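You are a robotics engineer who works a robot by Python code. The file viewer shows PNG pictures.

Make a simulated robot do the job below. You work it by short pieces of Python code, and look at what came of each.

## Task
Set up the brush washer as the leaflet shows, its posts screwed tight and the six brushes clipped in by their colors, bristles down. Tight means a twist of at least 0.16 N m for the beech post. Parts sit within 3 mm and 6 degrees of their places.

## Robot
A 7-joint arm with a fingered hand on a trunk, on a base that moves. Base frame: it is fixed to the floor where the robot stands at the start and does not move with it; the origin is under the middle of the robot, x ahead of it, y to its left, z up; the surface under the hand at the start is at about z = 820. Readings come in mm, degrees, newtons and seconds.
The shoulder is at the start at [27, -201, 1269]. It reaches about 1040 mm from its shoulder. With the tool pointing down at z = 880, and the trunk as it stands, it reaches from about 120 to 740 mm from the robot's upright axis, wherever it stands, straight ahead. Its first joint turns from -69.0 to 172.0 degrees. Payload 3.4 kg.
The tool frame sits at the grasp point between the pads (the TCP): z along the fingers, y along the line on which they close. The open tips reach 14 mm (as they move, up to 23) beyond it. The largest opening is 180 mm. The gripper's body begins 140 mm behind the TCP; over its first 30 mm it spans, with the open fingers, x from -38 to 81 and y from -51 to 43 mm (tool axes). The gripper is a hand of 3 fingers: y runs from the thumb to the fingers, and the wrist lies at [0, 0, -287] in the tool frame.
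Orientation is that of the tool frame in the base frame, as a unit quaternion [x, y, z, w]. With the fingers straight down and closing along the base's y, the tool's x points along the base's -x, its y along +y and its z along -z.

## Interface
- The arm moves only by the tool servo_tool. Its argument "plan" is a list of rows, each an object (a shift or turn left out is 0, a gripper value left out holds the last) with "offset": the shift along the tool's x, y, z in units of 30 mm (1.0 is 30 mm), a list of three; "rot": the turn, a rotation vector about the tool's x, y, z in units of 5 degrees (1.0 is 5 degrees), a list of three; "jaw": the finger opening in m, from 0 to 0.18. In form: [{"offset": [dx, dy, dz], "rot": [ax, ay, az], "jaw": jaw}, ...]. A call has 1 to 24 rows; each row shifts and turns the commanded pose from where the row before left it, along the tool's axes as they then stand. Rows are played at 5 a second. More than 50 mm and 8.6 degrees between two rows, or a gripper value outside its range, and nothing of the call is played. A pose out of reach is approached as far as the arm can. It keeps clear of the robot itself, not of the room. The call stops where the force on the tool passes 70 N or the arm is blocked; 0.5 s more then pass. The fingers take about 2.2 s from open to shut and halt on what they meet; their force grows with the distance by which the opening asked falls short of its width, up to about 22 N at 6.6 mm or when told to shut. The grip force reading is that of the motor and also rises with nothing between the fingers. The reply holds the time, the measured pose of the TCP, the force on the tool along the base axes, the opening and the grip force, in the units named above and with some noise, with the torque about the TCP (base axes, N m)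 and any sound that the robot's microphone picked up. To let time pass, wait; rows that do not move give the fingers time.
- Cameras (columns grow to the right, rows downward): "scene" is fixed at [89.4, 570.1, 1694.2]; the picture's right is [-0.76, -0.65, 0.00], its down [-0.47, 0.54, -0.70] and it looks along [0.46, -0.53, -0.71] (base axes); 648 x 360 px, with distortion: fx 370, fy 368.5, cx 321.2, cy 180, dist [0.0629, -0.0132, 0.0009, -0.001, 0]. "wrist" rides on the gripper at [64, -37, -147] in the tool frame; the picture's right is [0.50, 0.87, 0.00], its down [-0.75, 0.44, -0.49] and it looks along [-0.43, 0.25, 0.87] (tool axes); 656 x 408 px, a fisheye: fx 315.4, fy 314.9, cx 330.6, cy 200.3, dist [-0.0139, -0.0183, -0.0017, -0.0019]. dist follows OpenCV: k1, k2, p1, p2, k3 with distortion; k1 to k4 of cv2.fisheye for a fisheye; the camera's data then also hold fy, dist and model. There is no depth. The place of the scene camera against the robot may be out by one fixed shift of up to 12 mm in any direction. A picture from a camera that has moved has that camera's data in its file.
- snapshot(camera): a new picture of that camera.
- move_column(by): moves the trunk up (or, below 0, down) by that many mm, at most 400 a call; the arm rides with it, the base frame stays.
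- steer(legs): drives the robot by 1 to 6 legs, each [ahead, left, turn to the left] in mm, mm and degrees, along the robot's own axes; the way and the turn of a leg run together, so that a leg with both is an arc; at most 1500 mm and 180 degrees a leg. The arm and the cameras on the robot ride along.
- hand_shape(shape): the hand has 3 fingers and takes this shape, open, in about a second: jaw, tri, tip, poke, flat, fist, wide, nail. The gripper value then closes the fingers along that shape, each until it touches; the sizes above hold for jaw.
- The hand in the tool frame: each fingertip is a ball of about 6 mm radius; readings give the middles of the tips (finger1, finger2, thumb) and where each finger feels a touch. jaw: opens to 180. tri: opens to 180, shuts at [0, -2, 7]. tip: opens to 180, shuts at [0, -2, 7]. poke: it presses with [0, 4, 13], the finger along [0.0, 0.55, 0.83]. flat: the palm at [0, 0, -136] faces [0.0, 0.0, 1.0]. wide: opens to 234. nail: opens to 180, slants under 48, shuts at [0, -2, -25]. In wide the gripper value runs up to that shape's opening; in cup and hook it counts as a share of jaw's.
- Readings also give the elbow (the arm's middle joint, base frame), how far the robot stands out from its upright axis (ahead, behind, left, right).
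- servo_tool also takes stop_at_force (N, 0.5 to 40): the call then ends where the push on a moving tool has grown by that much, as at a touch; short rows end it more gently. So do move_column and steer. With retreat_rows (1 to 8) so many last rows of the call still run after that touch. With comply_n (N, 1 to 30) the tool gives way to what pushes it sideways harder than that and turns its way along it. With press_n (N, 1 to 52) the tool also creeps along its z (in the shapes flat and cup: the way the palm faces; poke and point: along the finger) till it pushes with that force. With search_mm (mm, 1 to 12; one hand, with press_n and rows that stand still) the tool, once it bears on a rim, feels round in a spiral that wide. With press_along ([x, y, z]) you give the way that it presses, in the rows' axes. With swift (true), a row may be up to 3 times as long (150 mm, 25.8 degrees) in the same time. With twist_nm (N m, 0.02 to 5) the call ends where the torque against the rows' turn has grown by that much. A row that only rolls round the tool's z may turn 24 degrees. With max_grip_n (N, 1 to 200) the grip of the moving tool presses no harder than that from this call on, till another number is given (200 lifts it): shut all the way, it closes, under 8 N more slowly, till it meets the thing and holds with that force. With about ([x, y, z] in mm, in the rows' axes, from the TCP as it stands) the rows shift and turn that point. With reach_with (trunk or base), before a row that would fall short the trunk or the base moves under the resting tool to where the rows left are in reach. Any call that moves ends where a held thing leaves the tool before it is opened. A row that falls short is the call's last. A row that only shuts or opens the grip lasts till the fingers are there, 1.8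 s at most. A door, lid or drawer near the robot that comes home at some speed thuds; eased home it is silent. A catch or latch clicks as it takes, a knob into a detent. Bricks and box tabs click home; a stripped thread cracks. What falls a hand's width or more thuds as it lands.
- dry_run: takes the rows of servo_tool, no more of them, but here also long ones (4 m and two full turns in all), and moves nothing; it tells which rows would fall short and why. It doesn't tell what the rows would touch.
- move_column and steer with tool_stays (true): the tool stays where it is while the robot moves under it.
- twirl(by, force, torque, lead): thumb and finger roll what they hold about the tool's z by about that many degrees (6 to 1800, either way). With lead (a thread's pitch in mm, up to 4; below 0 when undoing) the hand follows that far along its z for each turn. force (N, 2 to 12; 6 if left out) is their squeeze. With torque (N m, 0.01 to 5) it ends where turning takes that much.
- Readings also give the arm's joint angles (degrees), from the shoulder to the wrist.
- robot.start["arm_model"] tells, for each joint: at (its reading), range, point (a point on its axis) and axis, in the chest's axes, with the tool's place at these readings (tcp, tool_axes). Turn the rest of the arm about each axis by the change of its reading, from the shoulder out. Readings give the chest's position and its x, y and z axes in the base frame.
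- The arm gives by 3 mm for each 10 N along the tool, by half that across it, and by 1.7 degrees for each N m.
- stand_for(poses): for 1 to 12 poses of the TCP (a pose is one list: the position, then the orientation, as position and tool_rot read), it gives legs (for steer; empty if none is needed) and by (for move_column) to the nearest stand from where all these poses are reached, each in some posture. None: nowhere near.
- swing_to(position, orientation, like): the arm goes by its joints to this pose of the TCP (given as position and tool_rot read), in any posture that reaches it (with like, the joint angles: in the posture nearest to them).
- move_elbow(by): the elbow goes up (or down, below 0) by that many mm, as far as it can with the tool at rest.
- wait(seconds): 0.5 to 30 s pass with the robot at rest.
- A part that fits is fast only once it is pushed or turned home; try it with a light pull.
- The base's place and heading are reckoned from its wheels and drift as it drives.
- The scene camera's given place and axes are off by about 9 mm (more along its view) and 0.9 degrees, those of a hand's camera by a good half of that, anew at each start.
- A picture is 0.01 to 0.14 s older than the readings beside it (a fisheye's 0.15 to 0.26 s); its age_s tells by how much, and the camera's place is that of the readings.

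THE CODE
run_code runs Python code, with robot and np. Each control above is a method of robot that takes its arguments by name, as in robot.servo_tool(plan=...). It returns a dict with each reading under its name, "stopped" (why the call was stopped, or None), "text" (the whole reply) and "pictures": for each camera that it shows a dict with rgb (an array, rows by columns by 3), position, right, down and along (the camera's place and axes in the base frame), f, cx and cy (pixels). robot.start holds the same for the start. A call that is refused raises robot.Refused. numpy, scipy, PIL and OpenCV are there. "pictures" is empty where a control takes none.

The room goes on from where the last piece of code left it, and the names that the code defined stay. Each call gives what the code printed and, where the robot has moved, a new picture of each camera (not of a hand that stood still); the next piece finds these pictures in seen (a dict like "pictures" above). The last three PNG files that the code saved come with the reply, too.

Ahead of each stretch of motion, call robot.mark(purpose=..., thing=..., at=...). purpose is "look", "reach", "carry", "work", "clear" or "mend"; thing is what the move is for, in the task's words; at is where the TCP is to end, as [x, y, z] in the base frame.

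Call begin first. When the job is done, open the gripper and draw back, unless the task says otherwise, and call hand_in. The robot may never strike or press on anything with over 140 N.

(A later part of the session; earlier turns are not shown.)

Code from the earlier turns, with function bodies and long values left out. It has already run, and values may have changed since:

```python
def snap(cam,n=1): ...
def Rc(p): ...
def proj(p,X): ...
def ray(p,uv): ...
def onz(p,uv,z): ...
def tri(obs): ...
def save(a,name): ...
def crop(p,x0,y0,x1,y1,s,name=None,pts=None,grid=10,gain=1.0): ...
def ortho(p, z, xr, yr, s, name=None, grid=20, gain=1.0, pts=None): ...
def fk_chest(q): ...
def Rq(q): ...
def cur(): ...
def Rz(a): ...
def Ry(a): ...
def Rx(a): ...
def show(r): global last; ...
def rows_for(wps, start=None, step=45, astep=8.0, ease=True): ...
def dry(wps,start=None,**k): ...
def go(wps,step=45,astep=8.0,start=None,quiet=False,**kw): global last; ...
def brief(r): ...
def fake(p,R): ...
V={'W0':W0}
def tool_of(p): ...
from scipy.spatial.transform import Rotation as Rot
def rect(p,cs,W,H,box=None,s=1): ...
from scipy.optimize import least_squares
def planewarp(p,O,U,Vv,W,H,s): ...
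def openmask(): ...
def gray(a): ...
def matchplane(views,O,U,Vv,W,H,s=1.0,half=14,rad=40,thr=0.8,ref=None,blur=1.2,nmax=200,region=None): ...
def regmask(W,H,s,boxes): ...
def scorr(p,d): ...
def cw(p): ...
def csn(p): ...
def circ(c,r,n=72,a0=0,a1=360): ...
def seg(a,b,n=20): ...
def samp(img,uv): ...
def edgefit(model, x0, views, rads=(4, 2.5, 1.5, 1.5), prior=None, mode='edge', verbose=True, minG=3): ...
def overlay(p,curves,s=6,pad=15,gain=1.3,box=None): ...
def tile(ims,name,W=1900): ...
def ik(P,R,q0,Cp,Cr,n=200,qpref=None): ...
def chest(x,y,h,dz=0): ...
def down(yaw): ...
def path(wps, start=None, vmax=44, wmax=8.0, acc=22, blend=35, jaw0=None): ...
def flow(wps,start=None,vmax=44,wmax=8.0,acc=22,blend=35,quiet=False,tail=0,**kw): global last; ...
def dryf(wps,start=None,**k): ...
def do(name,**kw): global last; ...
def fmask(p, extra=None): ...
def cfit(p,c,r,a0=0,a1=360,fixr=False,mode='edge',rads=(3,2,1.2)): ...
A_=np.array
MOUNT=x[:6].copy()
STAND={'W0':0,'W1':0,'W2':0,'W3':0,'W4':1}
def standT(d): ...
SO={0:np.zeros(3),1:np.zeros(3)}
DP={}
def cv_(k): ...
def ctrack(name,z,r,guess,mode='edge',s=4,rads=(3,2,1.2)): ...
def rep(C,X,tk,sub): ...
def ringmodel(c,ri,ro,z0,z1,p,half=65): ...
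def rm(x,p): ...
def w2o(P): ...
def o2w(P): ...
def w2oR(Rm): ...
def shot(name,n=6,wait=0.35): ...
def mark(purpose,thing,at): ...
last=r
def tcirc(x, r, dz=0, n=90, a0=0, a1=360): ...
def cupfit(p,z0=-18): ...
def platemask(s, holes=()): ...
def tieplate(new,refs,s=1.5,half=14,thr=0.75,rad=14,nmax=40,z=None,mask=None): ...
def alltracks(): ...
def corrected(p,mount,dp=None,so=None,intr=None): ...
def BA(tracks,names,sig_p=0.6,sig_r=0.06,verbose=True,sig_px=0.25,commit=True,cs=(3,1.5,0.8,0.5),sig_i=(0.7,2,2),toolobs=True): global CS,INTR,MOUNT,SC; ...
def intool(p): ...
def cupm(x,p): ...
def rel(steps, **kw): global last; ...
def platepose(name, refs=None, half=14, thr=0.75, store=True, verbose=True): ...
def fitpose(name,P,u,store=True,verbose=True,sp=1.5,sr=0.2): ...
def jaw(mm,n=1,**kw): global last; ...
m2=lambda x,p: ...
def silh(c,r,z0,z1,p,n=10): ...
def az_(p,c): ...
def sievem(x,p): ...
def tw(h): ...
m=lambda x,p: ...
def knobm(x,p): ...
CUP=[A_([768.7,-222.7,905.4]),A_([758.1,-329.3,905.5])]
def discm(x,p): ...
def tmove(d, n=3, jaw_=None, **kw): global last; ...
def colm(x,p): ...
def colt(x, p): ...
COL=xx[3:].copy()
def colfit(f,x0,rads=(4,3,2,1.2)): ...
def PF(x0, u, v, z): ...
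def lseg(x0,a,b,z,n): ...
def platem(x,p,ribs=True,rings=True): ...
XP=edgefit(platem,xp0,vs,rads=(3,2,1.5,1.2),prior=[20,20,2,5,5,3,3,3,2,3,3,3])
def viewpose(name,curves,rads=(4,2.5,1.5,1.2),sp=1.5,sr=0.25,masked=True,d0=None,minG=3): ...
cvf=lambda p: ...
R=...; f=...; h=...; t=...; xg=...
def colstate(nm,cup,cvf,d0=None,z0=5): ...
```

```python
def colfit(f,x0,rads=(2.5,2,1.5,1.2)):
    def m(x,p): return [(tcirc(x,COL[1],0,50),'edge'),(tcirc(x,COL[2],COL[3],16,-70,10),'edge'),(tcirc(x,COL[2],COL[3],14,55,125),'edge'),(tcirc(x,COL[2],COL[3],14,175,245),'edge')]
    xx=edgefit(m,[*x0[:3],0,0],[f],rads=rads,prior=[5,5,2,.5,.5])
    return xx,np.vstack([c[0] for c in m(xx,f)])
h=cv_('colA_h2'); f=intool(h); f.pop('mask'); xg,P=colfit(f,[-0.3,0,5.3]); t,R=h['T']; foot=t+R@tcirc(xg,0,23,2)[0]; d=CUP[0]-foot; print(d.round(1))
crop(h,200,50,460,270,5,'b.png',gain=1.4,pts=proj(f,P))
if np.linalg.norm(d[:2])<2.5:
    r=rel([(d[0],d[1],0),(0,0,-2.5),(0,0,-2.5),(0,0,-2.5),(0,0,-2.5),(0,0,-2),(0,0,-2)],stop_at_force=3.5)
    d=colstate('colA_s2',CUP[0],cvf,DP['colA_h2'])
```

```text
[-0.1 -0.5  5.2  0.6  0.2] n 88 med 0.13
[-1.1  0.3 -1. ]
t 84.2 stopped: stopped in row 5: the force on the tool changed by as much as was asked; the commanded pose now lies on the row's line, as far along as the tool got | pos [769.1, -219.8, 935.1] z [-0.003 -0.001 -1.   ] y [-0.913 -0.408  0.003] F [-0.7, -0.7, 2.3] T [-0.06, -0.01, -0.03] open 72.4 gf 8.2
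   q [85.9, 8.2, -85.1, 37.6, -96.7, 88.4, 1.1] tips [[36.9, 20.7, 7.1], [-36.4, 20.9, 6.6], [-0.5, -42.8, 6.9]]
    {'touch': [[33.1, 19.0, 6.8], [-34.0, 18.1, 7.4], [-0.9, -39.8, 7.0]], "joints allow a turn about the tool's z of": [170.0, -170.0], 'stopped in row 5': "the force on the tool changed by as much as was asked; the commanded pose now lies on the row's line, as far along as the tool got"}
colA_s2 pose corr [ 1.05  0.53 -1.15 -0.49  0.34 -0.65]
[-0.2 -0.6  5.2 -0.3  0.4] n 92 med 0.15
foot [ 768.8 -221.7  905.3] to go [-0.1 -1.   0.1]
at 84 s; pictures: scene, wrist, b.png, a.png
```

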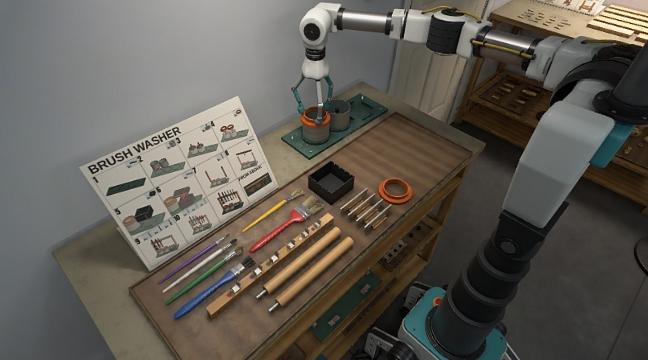

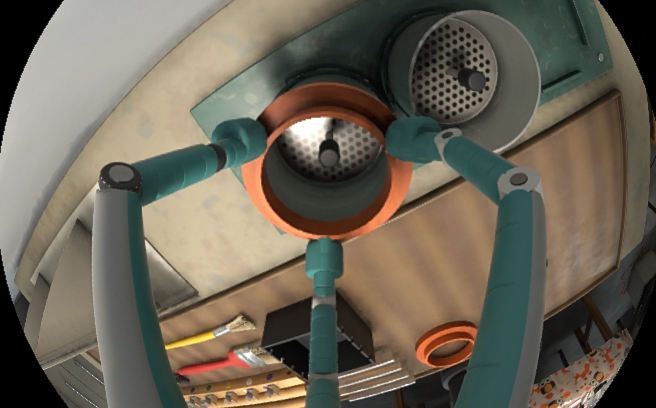

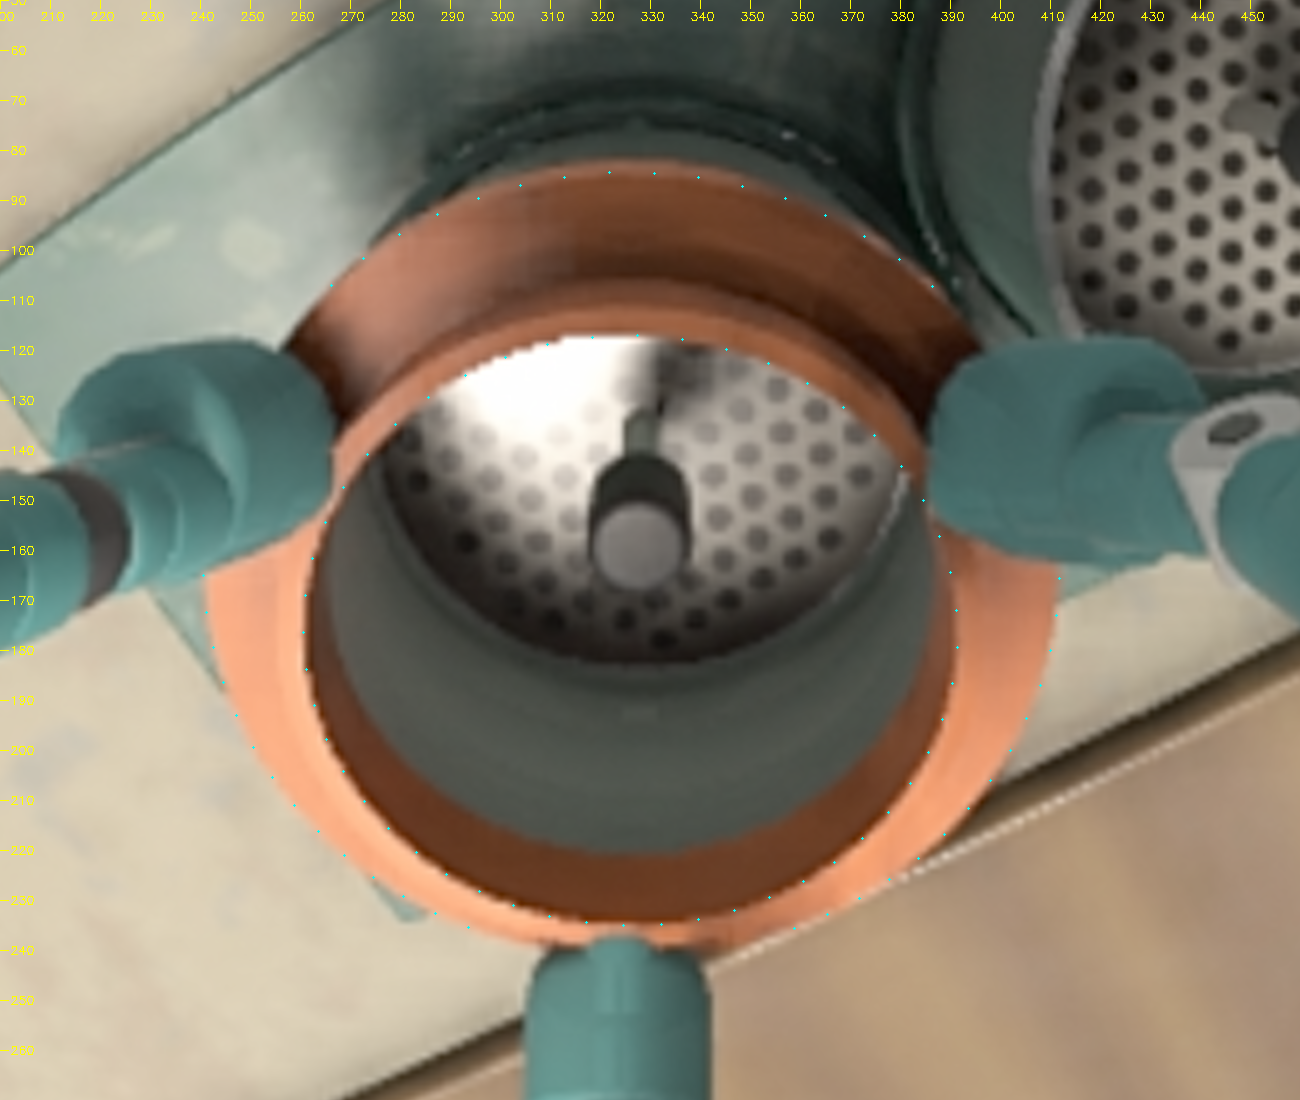

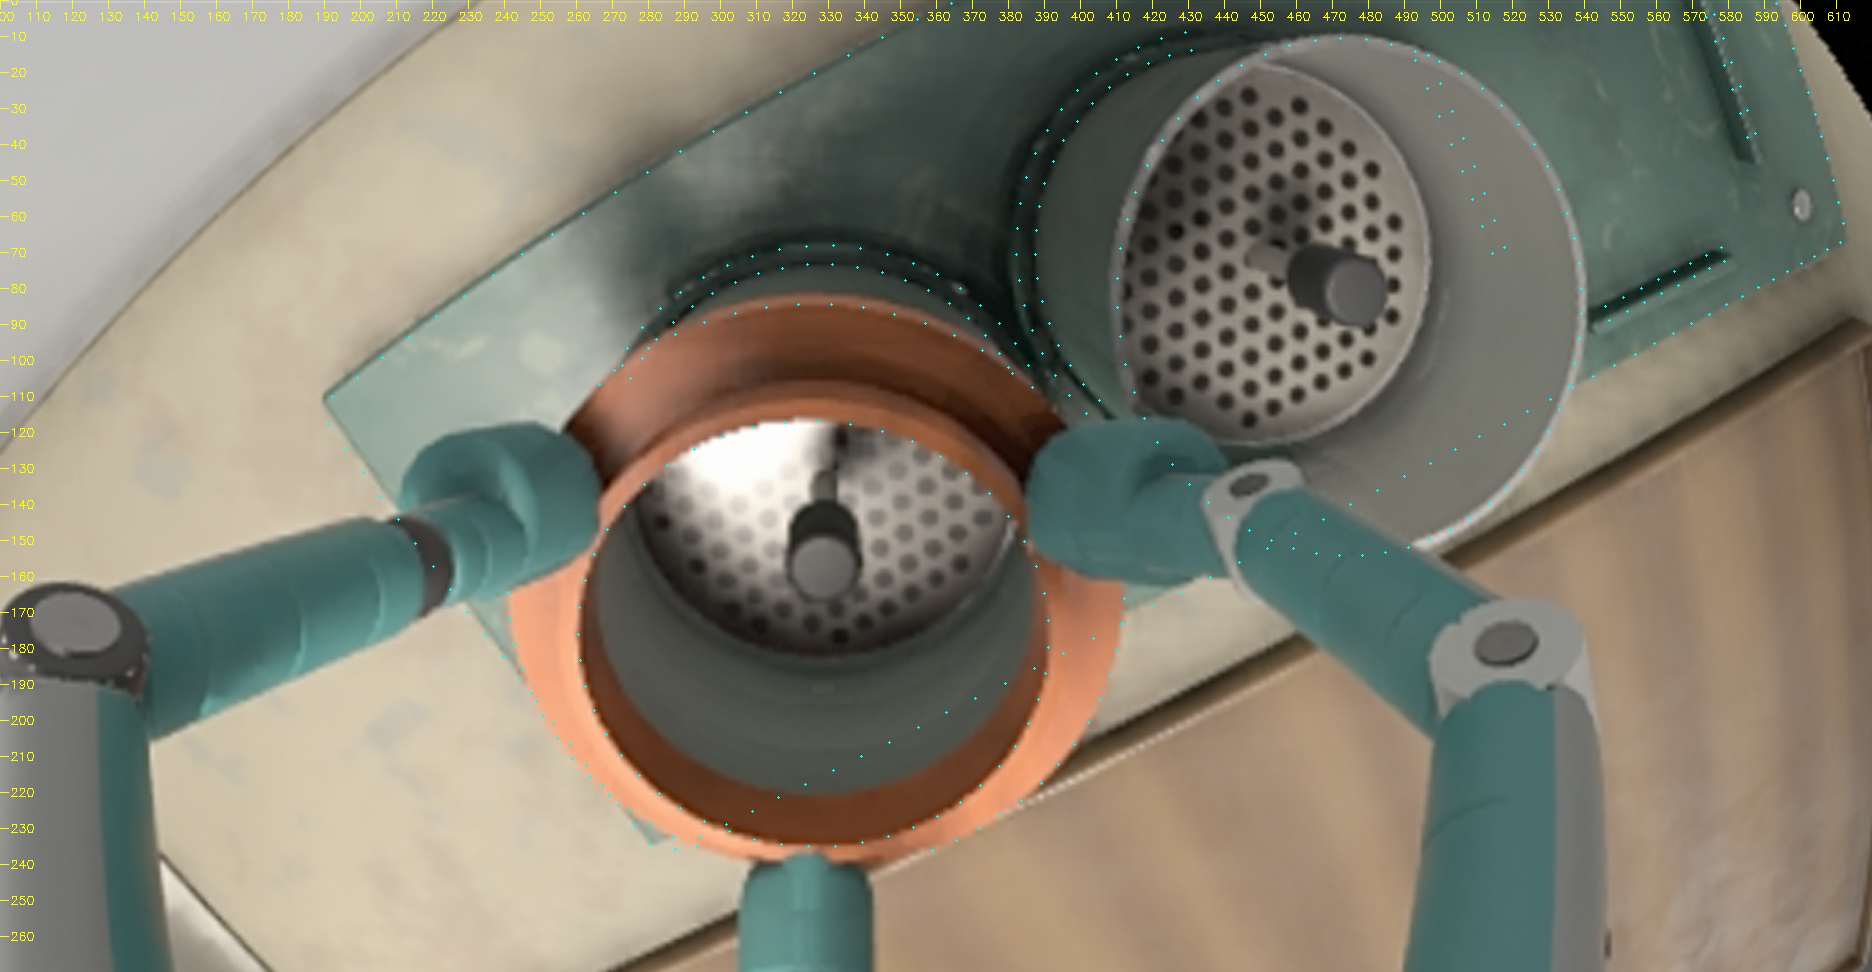

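```python
r=rel([(0,-0.6,1.2),(0.1,-1.2,0),(0,0,0)])
r=rel([(0,0,-2.5)]*4+[(0,0,-2)]*2,stop_at_force=3.5)
d=colstate('colA_s3',CUP[0],cvf,DP['colA_s2'])
```

```text
t 85.0 stopped: None | pos [767.6, -221.8, 934.8] z [-0.004  0.    -1.   ] y [-0.913 -0.408  0.004] F [0.2, 0.3, 0.3] T [0.04, 0.0, 0.0] open 72.5 gf 8.0
   q [85.8, 8.8, -85.1, 38.3, -96.6, 88.4, 1.2] tips [[36.9, 20.7, 7.1], [-36.4, 20.9, 6.6], [-0.5, -42.8, 6.9]]
    {'touch': [[33.2, 19.2, 6.7], [-33.8, 17.3, 7.5], [-1.2, -39.3, 6.9]], "joints allow a turn about the tool's z of": [170.0, -170.0]}
t 86.8 stopped: stopped in row 6: the force on the tool changed by as much as was asked; the commanded pose now lies on the row's line, as far along as the tool got | pos [767.7, -220.6, 927.3] z [-0.002  0.001 -1.   ] y [-0.913 -0.408  0.001] F [-0.4, 0.3, 2.2] T [-0.01, 0.0, 0.05] open 72.4 gf 8.1
   q [85.3, 8.6, -85.2, 37.9, -96.8, 87.8, 1.0] tips [[36.9, 20.7, 7.1], [-36.4, 20.9, 6.6], [-0.5, -42.8, 6.9]]
    {'touch': [[33.5, 19.1, 7.8], [-33.6, 18.7, 6.9], [-1.0, -39.2, 7.2]], "joints allow a turn about the tool's z of": [170.0, -170.0], 'heard': 'snap', 'stopped in row 6': "the force on the tool changed by as much as was asked; the commanded pose now lies on the row's line, as far along as the tool got"}
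colA_s3 pose corr [ 1.01  0.5  -1.5  -0.39  0.24 -0.63]
[ 0.  -0.4  4.9  0.4  0.1] n 94 med 0.13
foot [ 768.5 -223.5  898.4] to go [0.2 0.8 7. ]
at 87 s; pictures: scene, wrist, a.png
```

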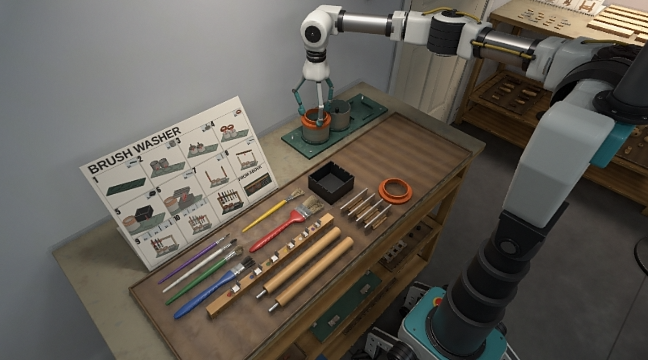

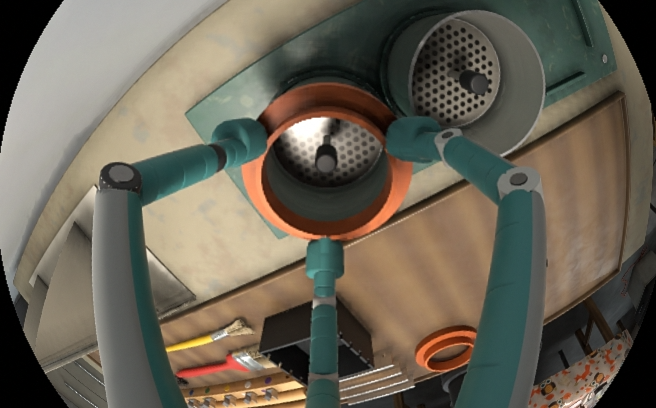

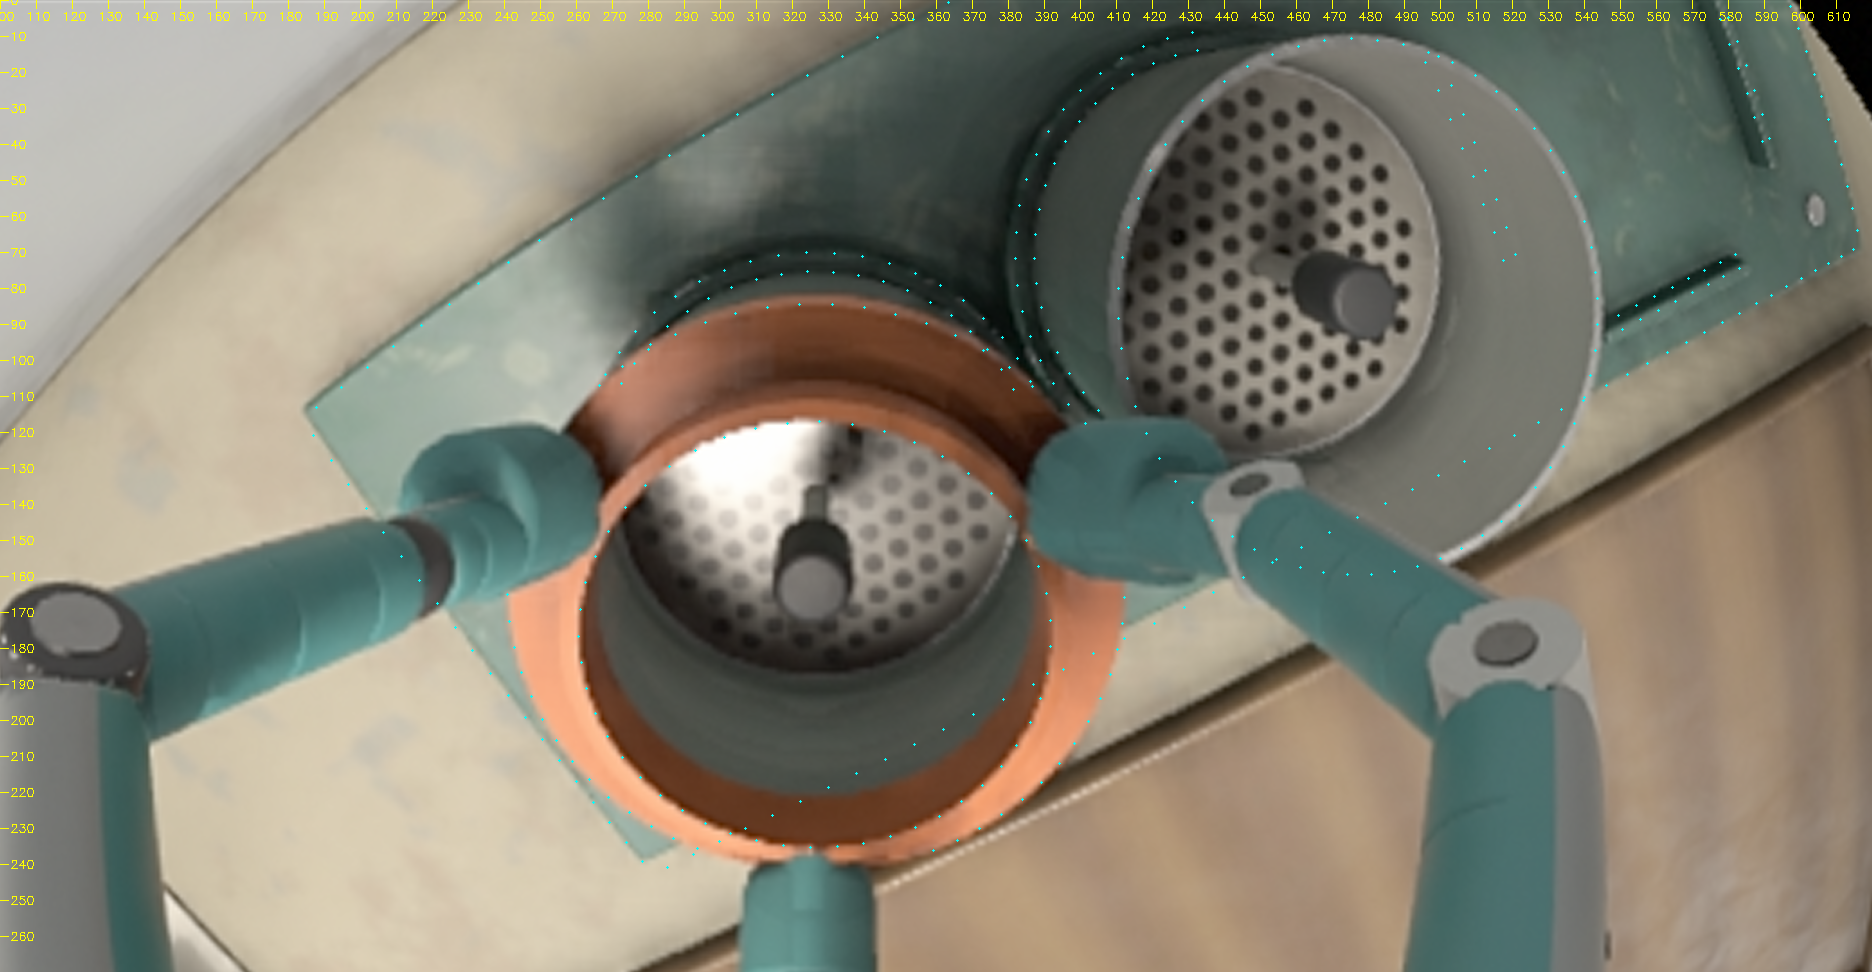

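```python
CUP[0]=A_([768.5,-223.5,905.4])
P0=cur()[0]
mark('clear','collar',P0+[0,0,40])
jaw(90)
Pg=w2o([407.5,-183.7,852])
mark('reach','collar',Pg)
flow([(P0+[0,0,40],None,90),(Pg+[70,0,105],down(114),90),(Pg+[0,0,65],None,90),(Pg+[0,0,22],None)],blend=25,acc=14,vmax=40)
h=shot('colB_a'); f=intool(h); f.pop('mask')
xx=edgefit(lambda x,p:[(circ(x[:3],37.4,60),'ridge')],[0,0,26],[f],rads=(8,5,3),prior=[20,20,3])
xg,P=colfit(f,xx,rads=(4,3,2,1.5,1.2))
crop(h,200,40,460,270,5,'a.png',grid=20,gain=1.1,pts=proj(f,P))
```

```text
t 87.9 stopped: None | pos [767.3, -219.3, 927.5] z [-0.002  0.001 -1.   ] y [-0.913 -0.408  0.001] F [-0.4, 0.4, -0.1] T [0.01, 0.01, 0.02] open 89.5 gf 0.0
   q [85.3, 8.8, -85.2, 38.4, -96.8, 87.8, 1.3] tips [[43.6, 25.8, 7.7], [-44.2, 24.7, 7.2], [-0.6, -51.0, 7.8]]
    {'mean force': [0.11, 0.08, 0.83], "joints allow a turn about the tool's z of": [170.0, -170.0]}
t 91.4 stopped: None | pos [409.1, -181.9, 872.8] z [-0.002  0.001 -1.   ] y [-0.914 -0.407  0.001] F [0.0, -0.4, -0.1] T [0.0, 0.02, -0.02] open 89.2 gf 0.0
   q [75.9, 30.0, -90.8, 117.3, -105.7, 88.7, 59.5] tips [[43.7, 26.1, 7.1], [-44.2, 25.8, 7.0], [-0.6, -51.0, 7.8]]
    {"joints allow a turn about the tool's z of": [120.0, -230.0]}
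[-0.1 -0.3 27.4] n 63 med 0.65
[-0.4 -0.4 25.8  0.4 -0.1] n 99 med 0.11
at 91 s; pictures: scene, wrist, a.png
```

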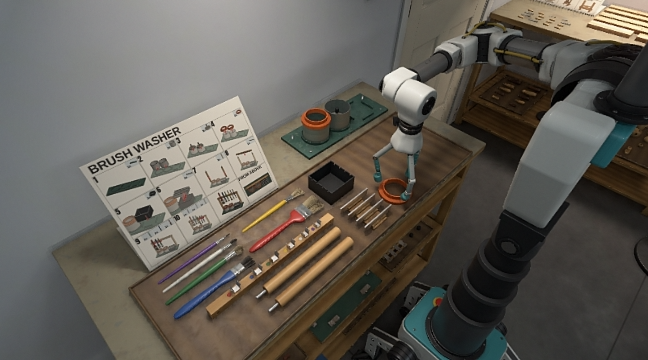

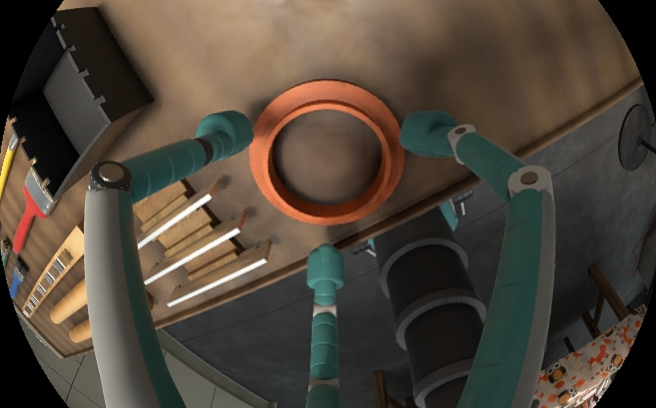

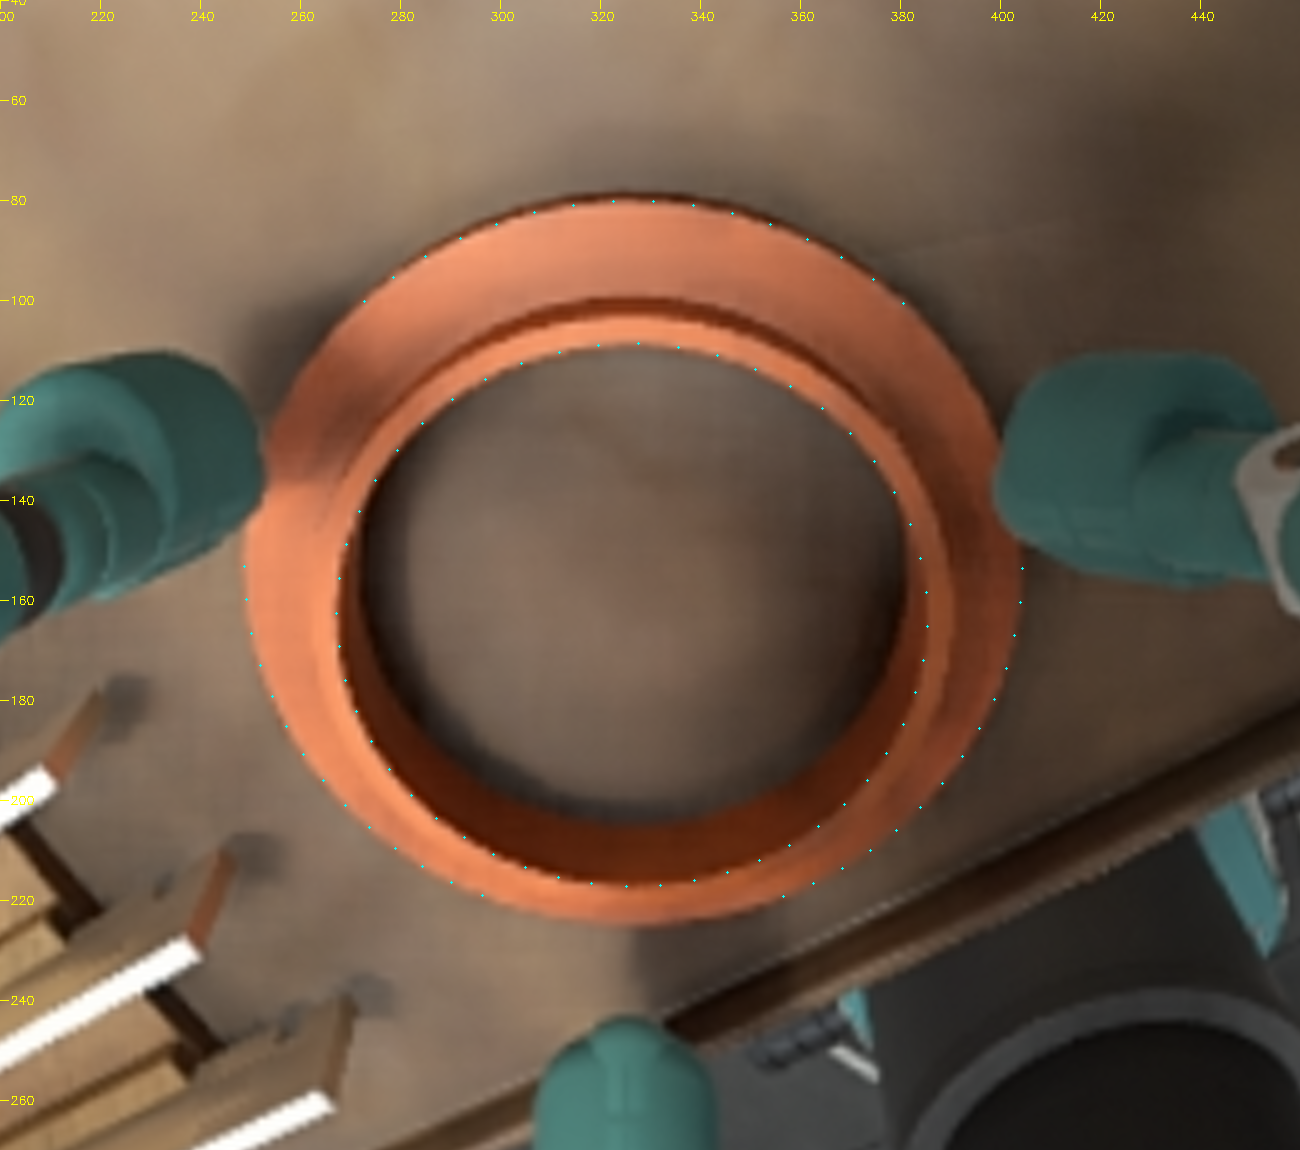

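```python
tmove([-0.4,-0.4,21.8],4)
g=shot('colB_g'); f=intool(g); f.pop('mask'); xg,P=colfit(f,[0,0,4],rads=(4,3,2,1.2))
if not 2.6<xg[2]<5: tmove([0,0,xg[2]-3.8],1)
jaw(69,2,max_grip_n=11)
g=shot('colB_g2'); f=intool(g); f.pop('mask'); xg,P=colfit(f,[0,0,4],rads=(4,3,2,1.2))
ok='touch' in last and all(t is not None and t[2]<11 for t in last['touch']); print(ok)
if ok:
    Ph=w2o([*CUP[1][:2],946]); mark('carry','collar',Ph); P0=cur()[0]
    flow([(P0+[0,0,70],None),(Ph+[-110,25,22],down(114)),(Ph,None)],vmax=38,acc=10)
    cv2f=lambda p:platem(XP,p)[:12]+platem(XP,p)[14:]
    d=colstate('colB_h',CUP[1],cv2f,z0=xg[2])
```

```text
t 92.8 stopped: None | pos [410.9, -181.7, 853.0] z [-0.002  0.001 -1.   ] y [-0.913 -0.408  0.001] F [-1.4, 0.1, -0.1] T [-0.02, -0.03, 0.04] open 89.2 gf 0.1
   q [75.3, 29.9, -93.0, 116.1, -107.3, 86.4, 58.9] tips [[43.7, 26.1, 7.1], [-44.2, 25.8, 7.0], [-0.6, -51.0, 7.8]]
    {"joints allow a turn about the tool's z of": [130.0, -230.0]}
[-1.2  1.4  4.5  0.5  0.2] n 98 med 0.11
t 94.2 stopped: None | pos [410.9, -181.7, 853.1] z [-0.002  0.001 -1.   ] y [-0.913 -0.408  0.001] F [-0.5, -0.3, -0.3] T [0.0, 0.0, 0.03] open 72.0 gf 10.3
   q [75.3, 29.9, -93.0, 116.1, -107.3, 86.4, 58.9] tips [[37.7, 22.1, 6.9], [-37.1, 21.8, 6.9], [-0.1, -40.6, 6.4]]
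    {'mean force': [0.2, -0.09, -0.04], 'touch': [[33.9, 18.9, 7.0], [-33.7, 19.6, 7.7], [0.2, -37.8, 6.6]], "joints allow a turn about the tool's z of": [130.0, -230.0]}
[-0.4  0.3  4.   0.7  0.1] n 98 med 0.1
True
t 97.7 stopped: None | pos [756.4, -327.4, 944.8] z [ 0.002 -0.001 -1.   ] y [-0.917 -0.4   -0.001] F [0.1, 0.9, 0.1] T [0.02, -0.01, 0.01] open 72.0 gf 9.9
   q [86.2, 22.2, -84.8, 48.7, -96.0, 89.3, -1.4] tips [[37.7, 22.1, 6.9], [-35.8, 22.0, 7.1], [-0.1, -40.6, 6.4]]
    {'touch': [[33.5, 18.5, 7.1], [-32.3, 20.0, 7.3], [-0.4, -37.8, 7.3]], "joints allow a turn about the tool's z of": [170.0, -170.0]}
colB_h pose corr [ 6.48 -4.07 -5.41  0.45  5.45 -0.47]
[-0.3  0.2  4.1  0.7 -0. ] n 93 med 0.14
foot [ 759.7 -333.7  911.9] to go [-1.6  4.4 -6.4]
at 98 s; pictures: scene, wrist, a.png
```

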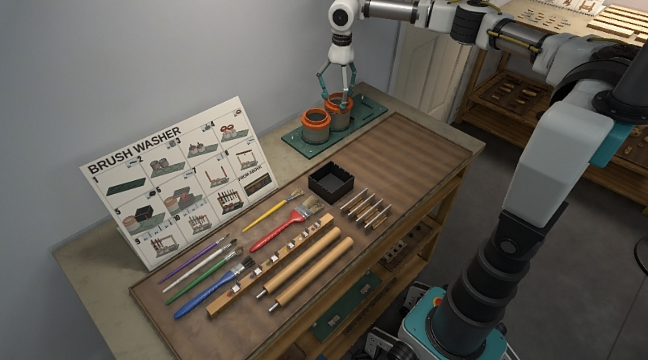

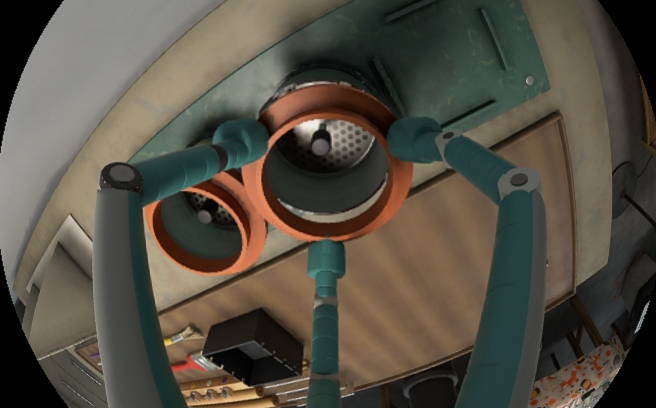

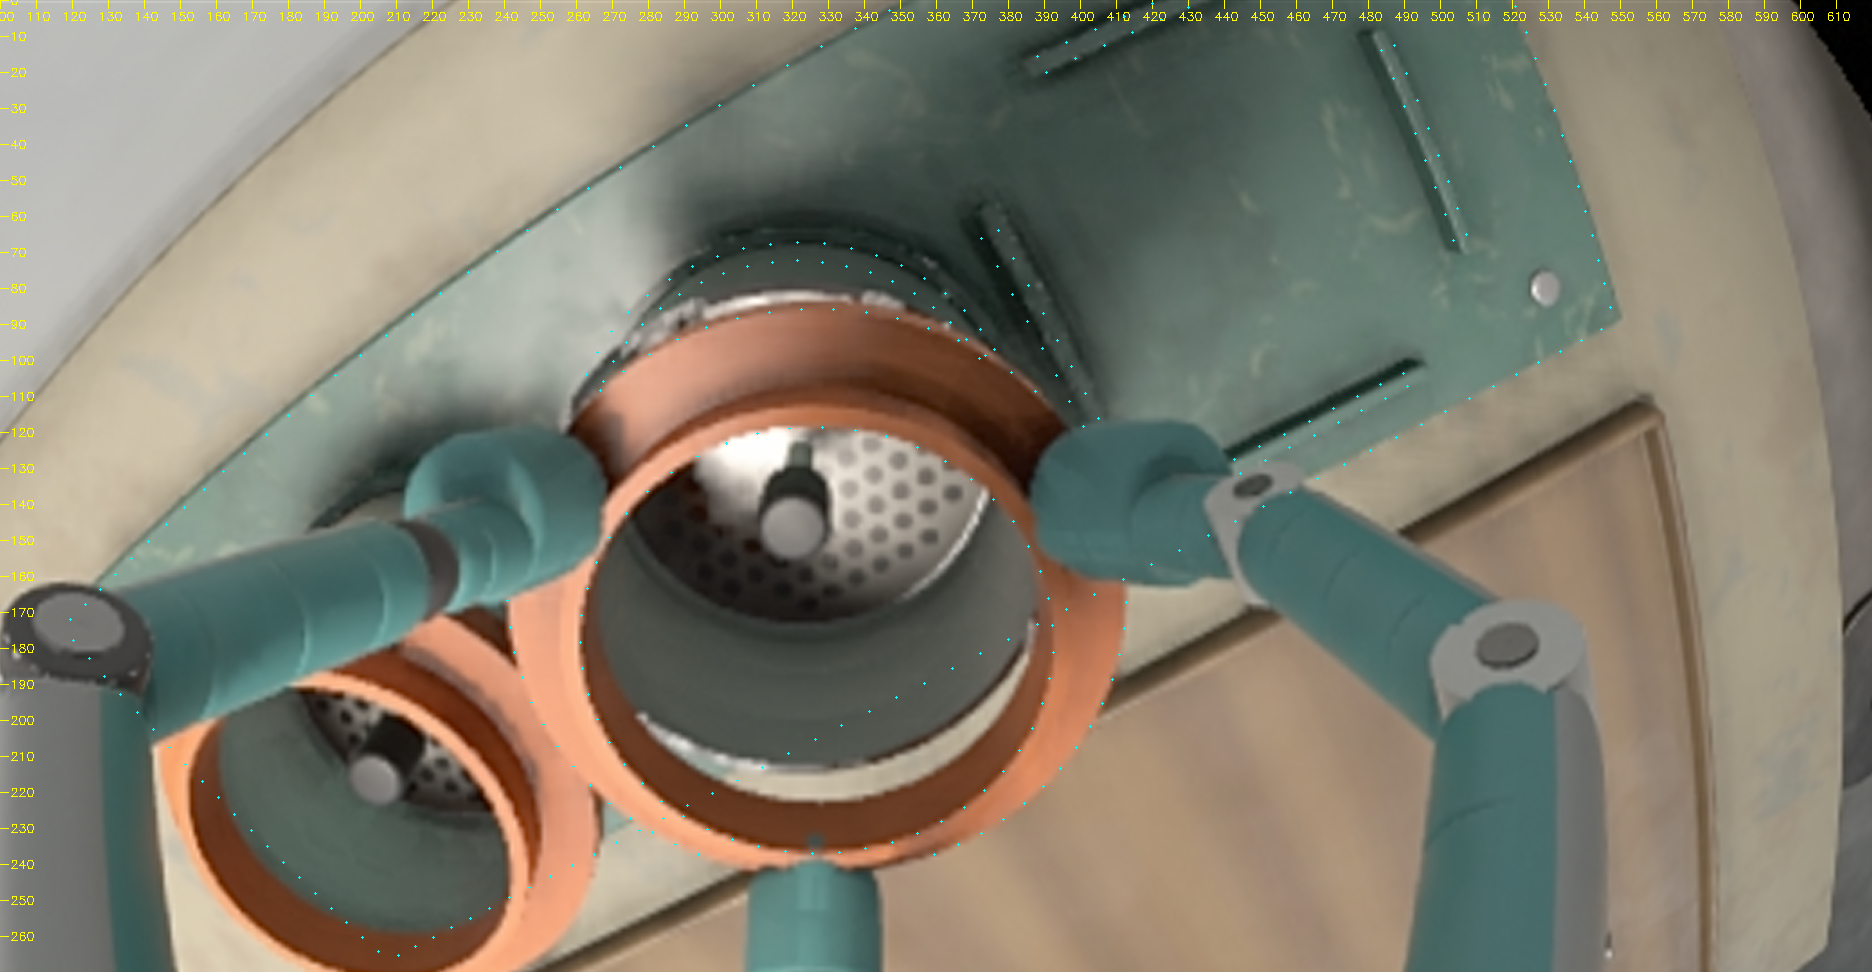

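```python
_ls=least_squares
def edgefit(model,x0,views,rads=(4,2.5,1.5,1.5),prior=None,mode='edge',verbose=True,minG=3,xinit=None,ret=False):
    x0=np.array(x0,float); x=x0.copy() if xinit is None else np.array(xinit,float)
    for rad in rads:
        data=[]
        for vi,p in enumerate(views):
            img=np.asarray(p['rgb'],np.float32)
            for ci,cv in enumerate(model(x,p)):
                md=mode
                if isinstance(cv,tuple): cv,md=cv
                uv=proj(p,cv); t=np.gradient(uv,axis=0); t/=np.linalg.norm(t,axis=1)[:,None]+1e-9; nn=np.stack([-t[:,1],t[:,0]],1)
                s=np.arange(-rad,rad+0.01,0.1)
                P=uv[:,None,:]+s[None,:,None]*nn[:,None,:]
                def I(d): return (samp(img,P+d*nn[:,None,:])*2+samp(img,P+d*nn[:,None,:]+0.8*t[:,None,:])+samp(img,P+d*nn[:,None,:]-0.8*t[:,None,:]))/4
                if md=='edge': g=np.linalg.norm(I(0.6)-I(-0.6),axis=2)
                elif md=='ridge': g=(I(0)-0.5*(I(1.5)+I(-1.5))).mean(2)
                elif md=='ridge2': g=((I(0)+I(.8)+I(-.8))/3-0.5*(I(3)+I(-3))).mean(2)
                elif md=='dark': g=-(I(0)-0.5*(I(1.5)+I(-1.5))).mean(2)
                elif md=='+': g=(I(0.6)-I(-0.6)).mean(2)
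                elif md=='-': g=-(I(0.6)-I(-0.6)).mean(2)
                j=g.argmax(1); gm=g.max(1); ok=(j>0)&(j<len(s)-1)&(gm>minG)
                H,W=img.shape[:2]; ok&=(uv[:,0]>3)&(uv[:,0]<W-4)&(uv[:,1]>3)&(uv[:,1]<H-4)
                if 'mask' in p: ok&=samp(p['mask'],uv[None])[0]>0.9
                data.append((vi,ci,ok,uv+s[j][:,None]*nn,nn))
        c=max(0.4,rad/4)
        def res(x):
            out=[]; cache={}
            for vi,ci,ok,q,nn in data:
                if vi not in cache: cache[vi]=model(x,views[vi])
                cv=cache[vi][ci]; cv=cv[0] if isinstance(cv,tuple) else cv
                out.append((((proj(views[vi],cv)-q)*nn).sum(1))[ok])
            return np.concatenate(out)
        def f(x):
            r=res(x); r=np.sign(r)*c*np.sqrt(np.log1p((r/c)**2))
            return np.r_[r,(x-x0)/np.array(prior)*c*1.5] if prior is not None else r
        s=_ls(f,x,x_scale=np.minimum(np.array(prior,float),1) if prior is not None else 1.0); x=s.x
    r=res(x)
    if verbose: print(x.round(2),'n',len(r),'med',np.median(np.abs(r)).round(2))
    return x
def viewpose(name,curves,rads=(4,2.5,1.5,1.2),sp=2.5,sr=0.4,masked=True,d0=None,minG=3):
    so=SO[STAND[name]] if STAND[name] else None
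    p0=corrected(V[name],MOUNT,None,so)
    if not masked: p0.pop('mask')
    t0=p0['T'][0]; cv=curves(p0)
    def m(d,p):
        Rd=Rot.from_rotvec(np.radians(d[3:])).as_matrix()
        return [(((c[0] if isinstance(c,tuple) else c)-t0-d[:3])@Rd+t0,c[1] if isinstance(c,tuple) else 'edge') for c in cv]
    d=edgefit(m,np.zeros(6),[p0],rads=rads,prior=[sp]*3+[sr]*3,verbose=False,minG=minG,xinit=d0)
    DP[name]=d; print(name,'pose corr',d.round(2)); return cv_(name)
def colstate(nm,cup,cvf,d0=None,z0=5,new=True):
    if new: shot(nm)
    h=viewpose(nm,cvf,rads=(5,4,3,2,1.5,1.2),d0=d0)
    f=intool(h); f.pop('mask'); xg,P=colfit(f,[0,0,z0]); t,R=h['T']; foot=t+R@tcirc(xg,0,23,2)[0]
    print('foot',foot.round(1),'to go',(cup-foot).round(1))
    crop(h,100,0,620,270,3.6,'a.png',gain=1.4,pts=proj(h,np.vstack([c[0] if isinstance(c,tuple) else c for c in cvf(h)]+[t+P@R.T,circ(cup,47,30,-80,20),circ(cup,44.7,30,110,200)])))
    return cup-foot
cv2f=lambda p:platem(XP,p)[:12]+platem(XP,p)[14:]+[circ((*CUP[0][:2],921.4),COL[1],40)]
d=colstate('colB_h',CUP[1],cv2f,z0=4,new=False,d0=A_([-1,0,-1,0,0,-0.3]))
```

```text
colB_h pose corr [-2.45 -0.37  0.36  0.11  0.62  0.15]
[-0.4   0.19  4.14  0.54  0.02] n 90 med 0.16
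foot [ 753.  -330.2  917.5] to go [  5.1   0.9 -12. ]
at 98 s; pictures: a.png
```

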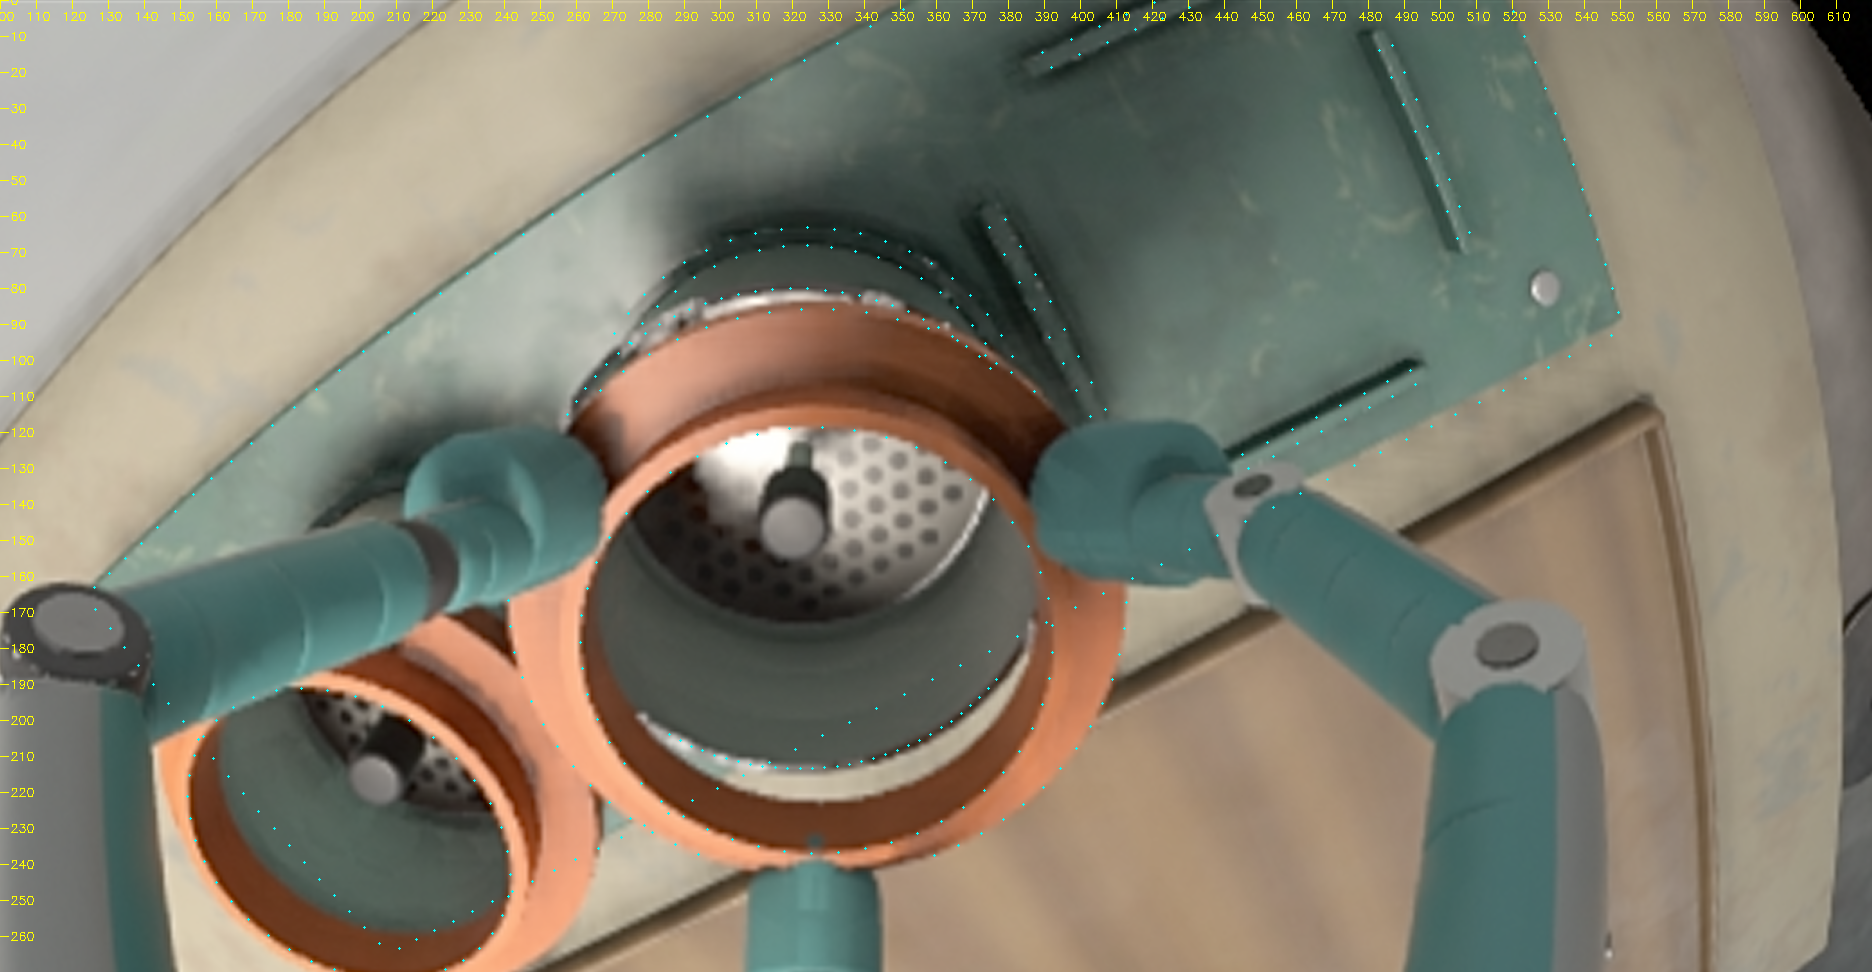

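```python
rel([(2.5,0.5,-3),(1.5,0.3,-4),(0,0,-2)])
d=colstate('colB_h2',CUP[1],cv2f,z0=4,d0=DP['colB_h']+[1,0,0,0,0,0])
```

```text
t 98.7 stopped: None | pos [761.4, -327.8, 935.0] z [ 0.003 -0.002 -1.   ] y [-0.917 -0.4   -0.002] F [-0.7, -0.2, -0.9] T [0.0, 0.03, 0.02] open 72.1 gf 10.6
   q [85.7, 21.4, -85.0, 47.0, -96.3, 88.4, -2.3] tips [[37.2, 20.8, 7.1], [-35.8, 22.0, 7.1], [-0.1, -40.6, 6.4]]
    {'touch': [[33.0, 18.2, 6.9], [-32.9, 20.2, 7.2], [0.5, -37.8, 7.3]], "joints allow a turn about the tool's z of": [170.0, -160.0]}
colB_h2 pose corr [ 1.09 -1.65  1.75 -0.03  0.53  0.04]
[-0.28 -0.02  4.2   0.26  0.01] n 89 med 0.2
foot [ 760.2 -330.8  909.6] to go [-2.1  1.5 -4.1]
at 99 s; pictures: scene, wrist, a.png
```

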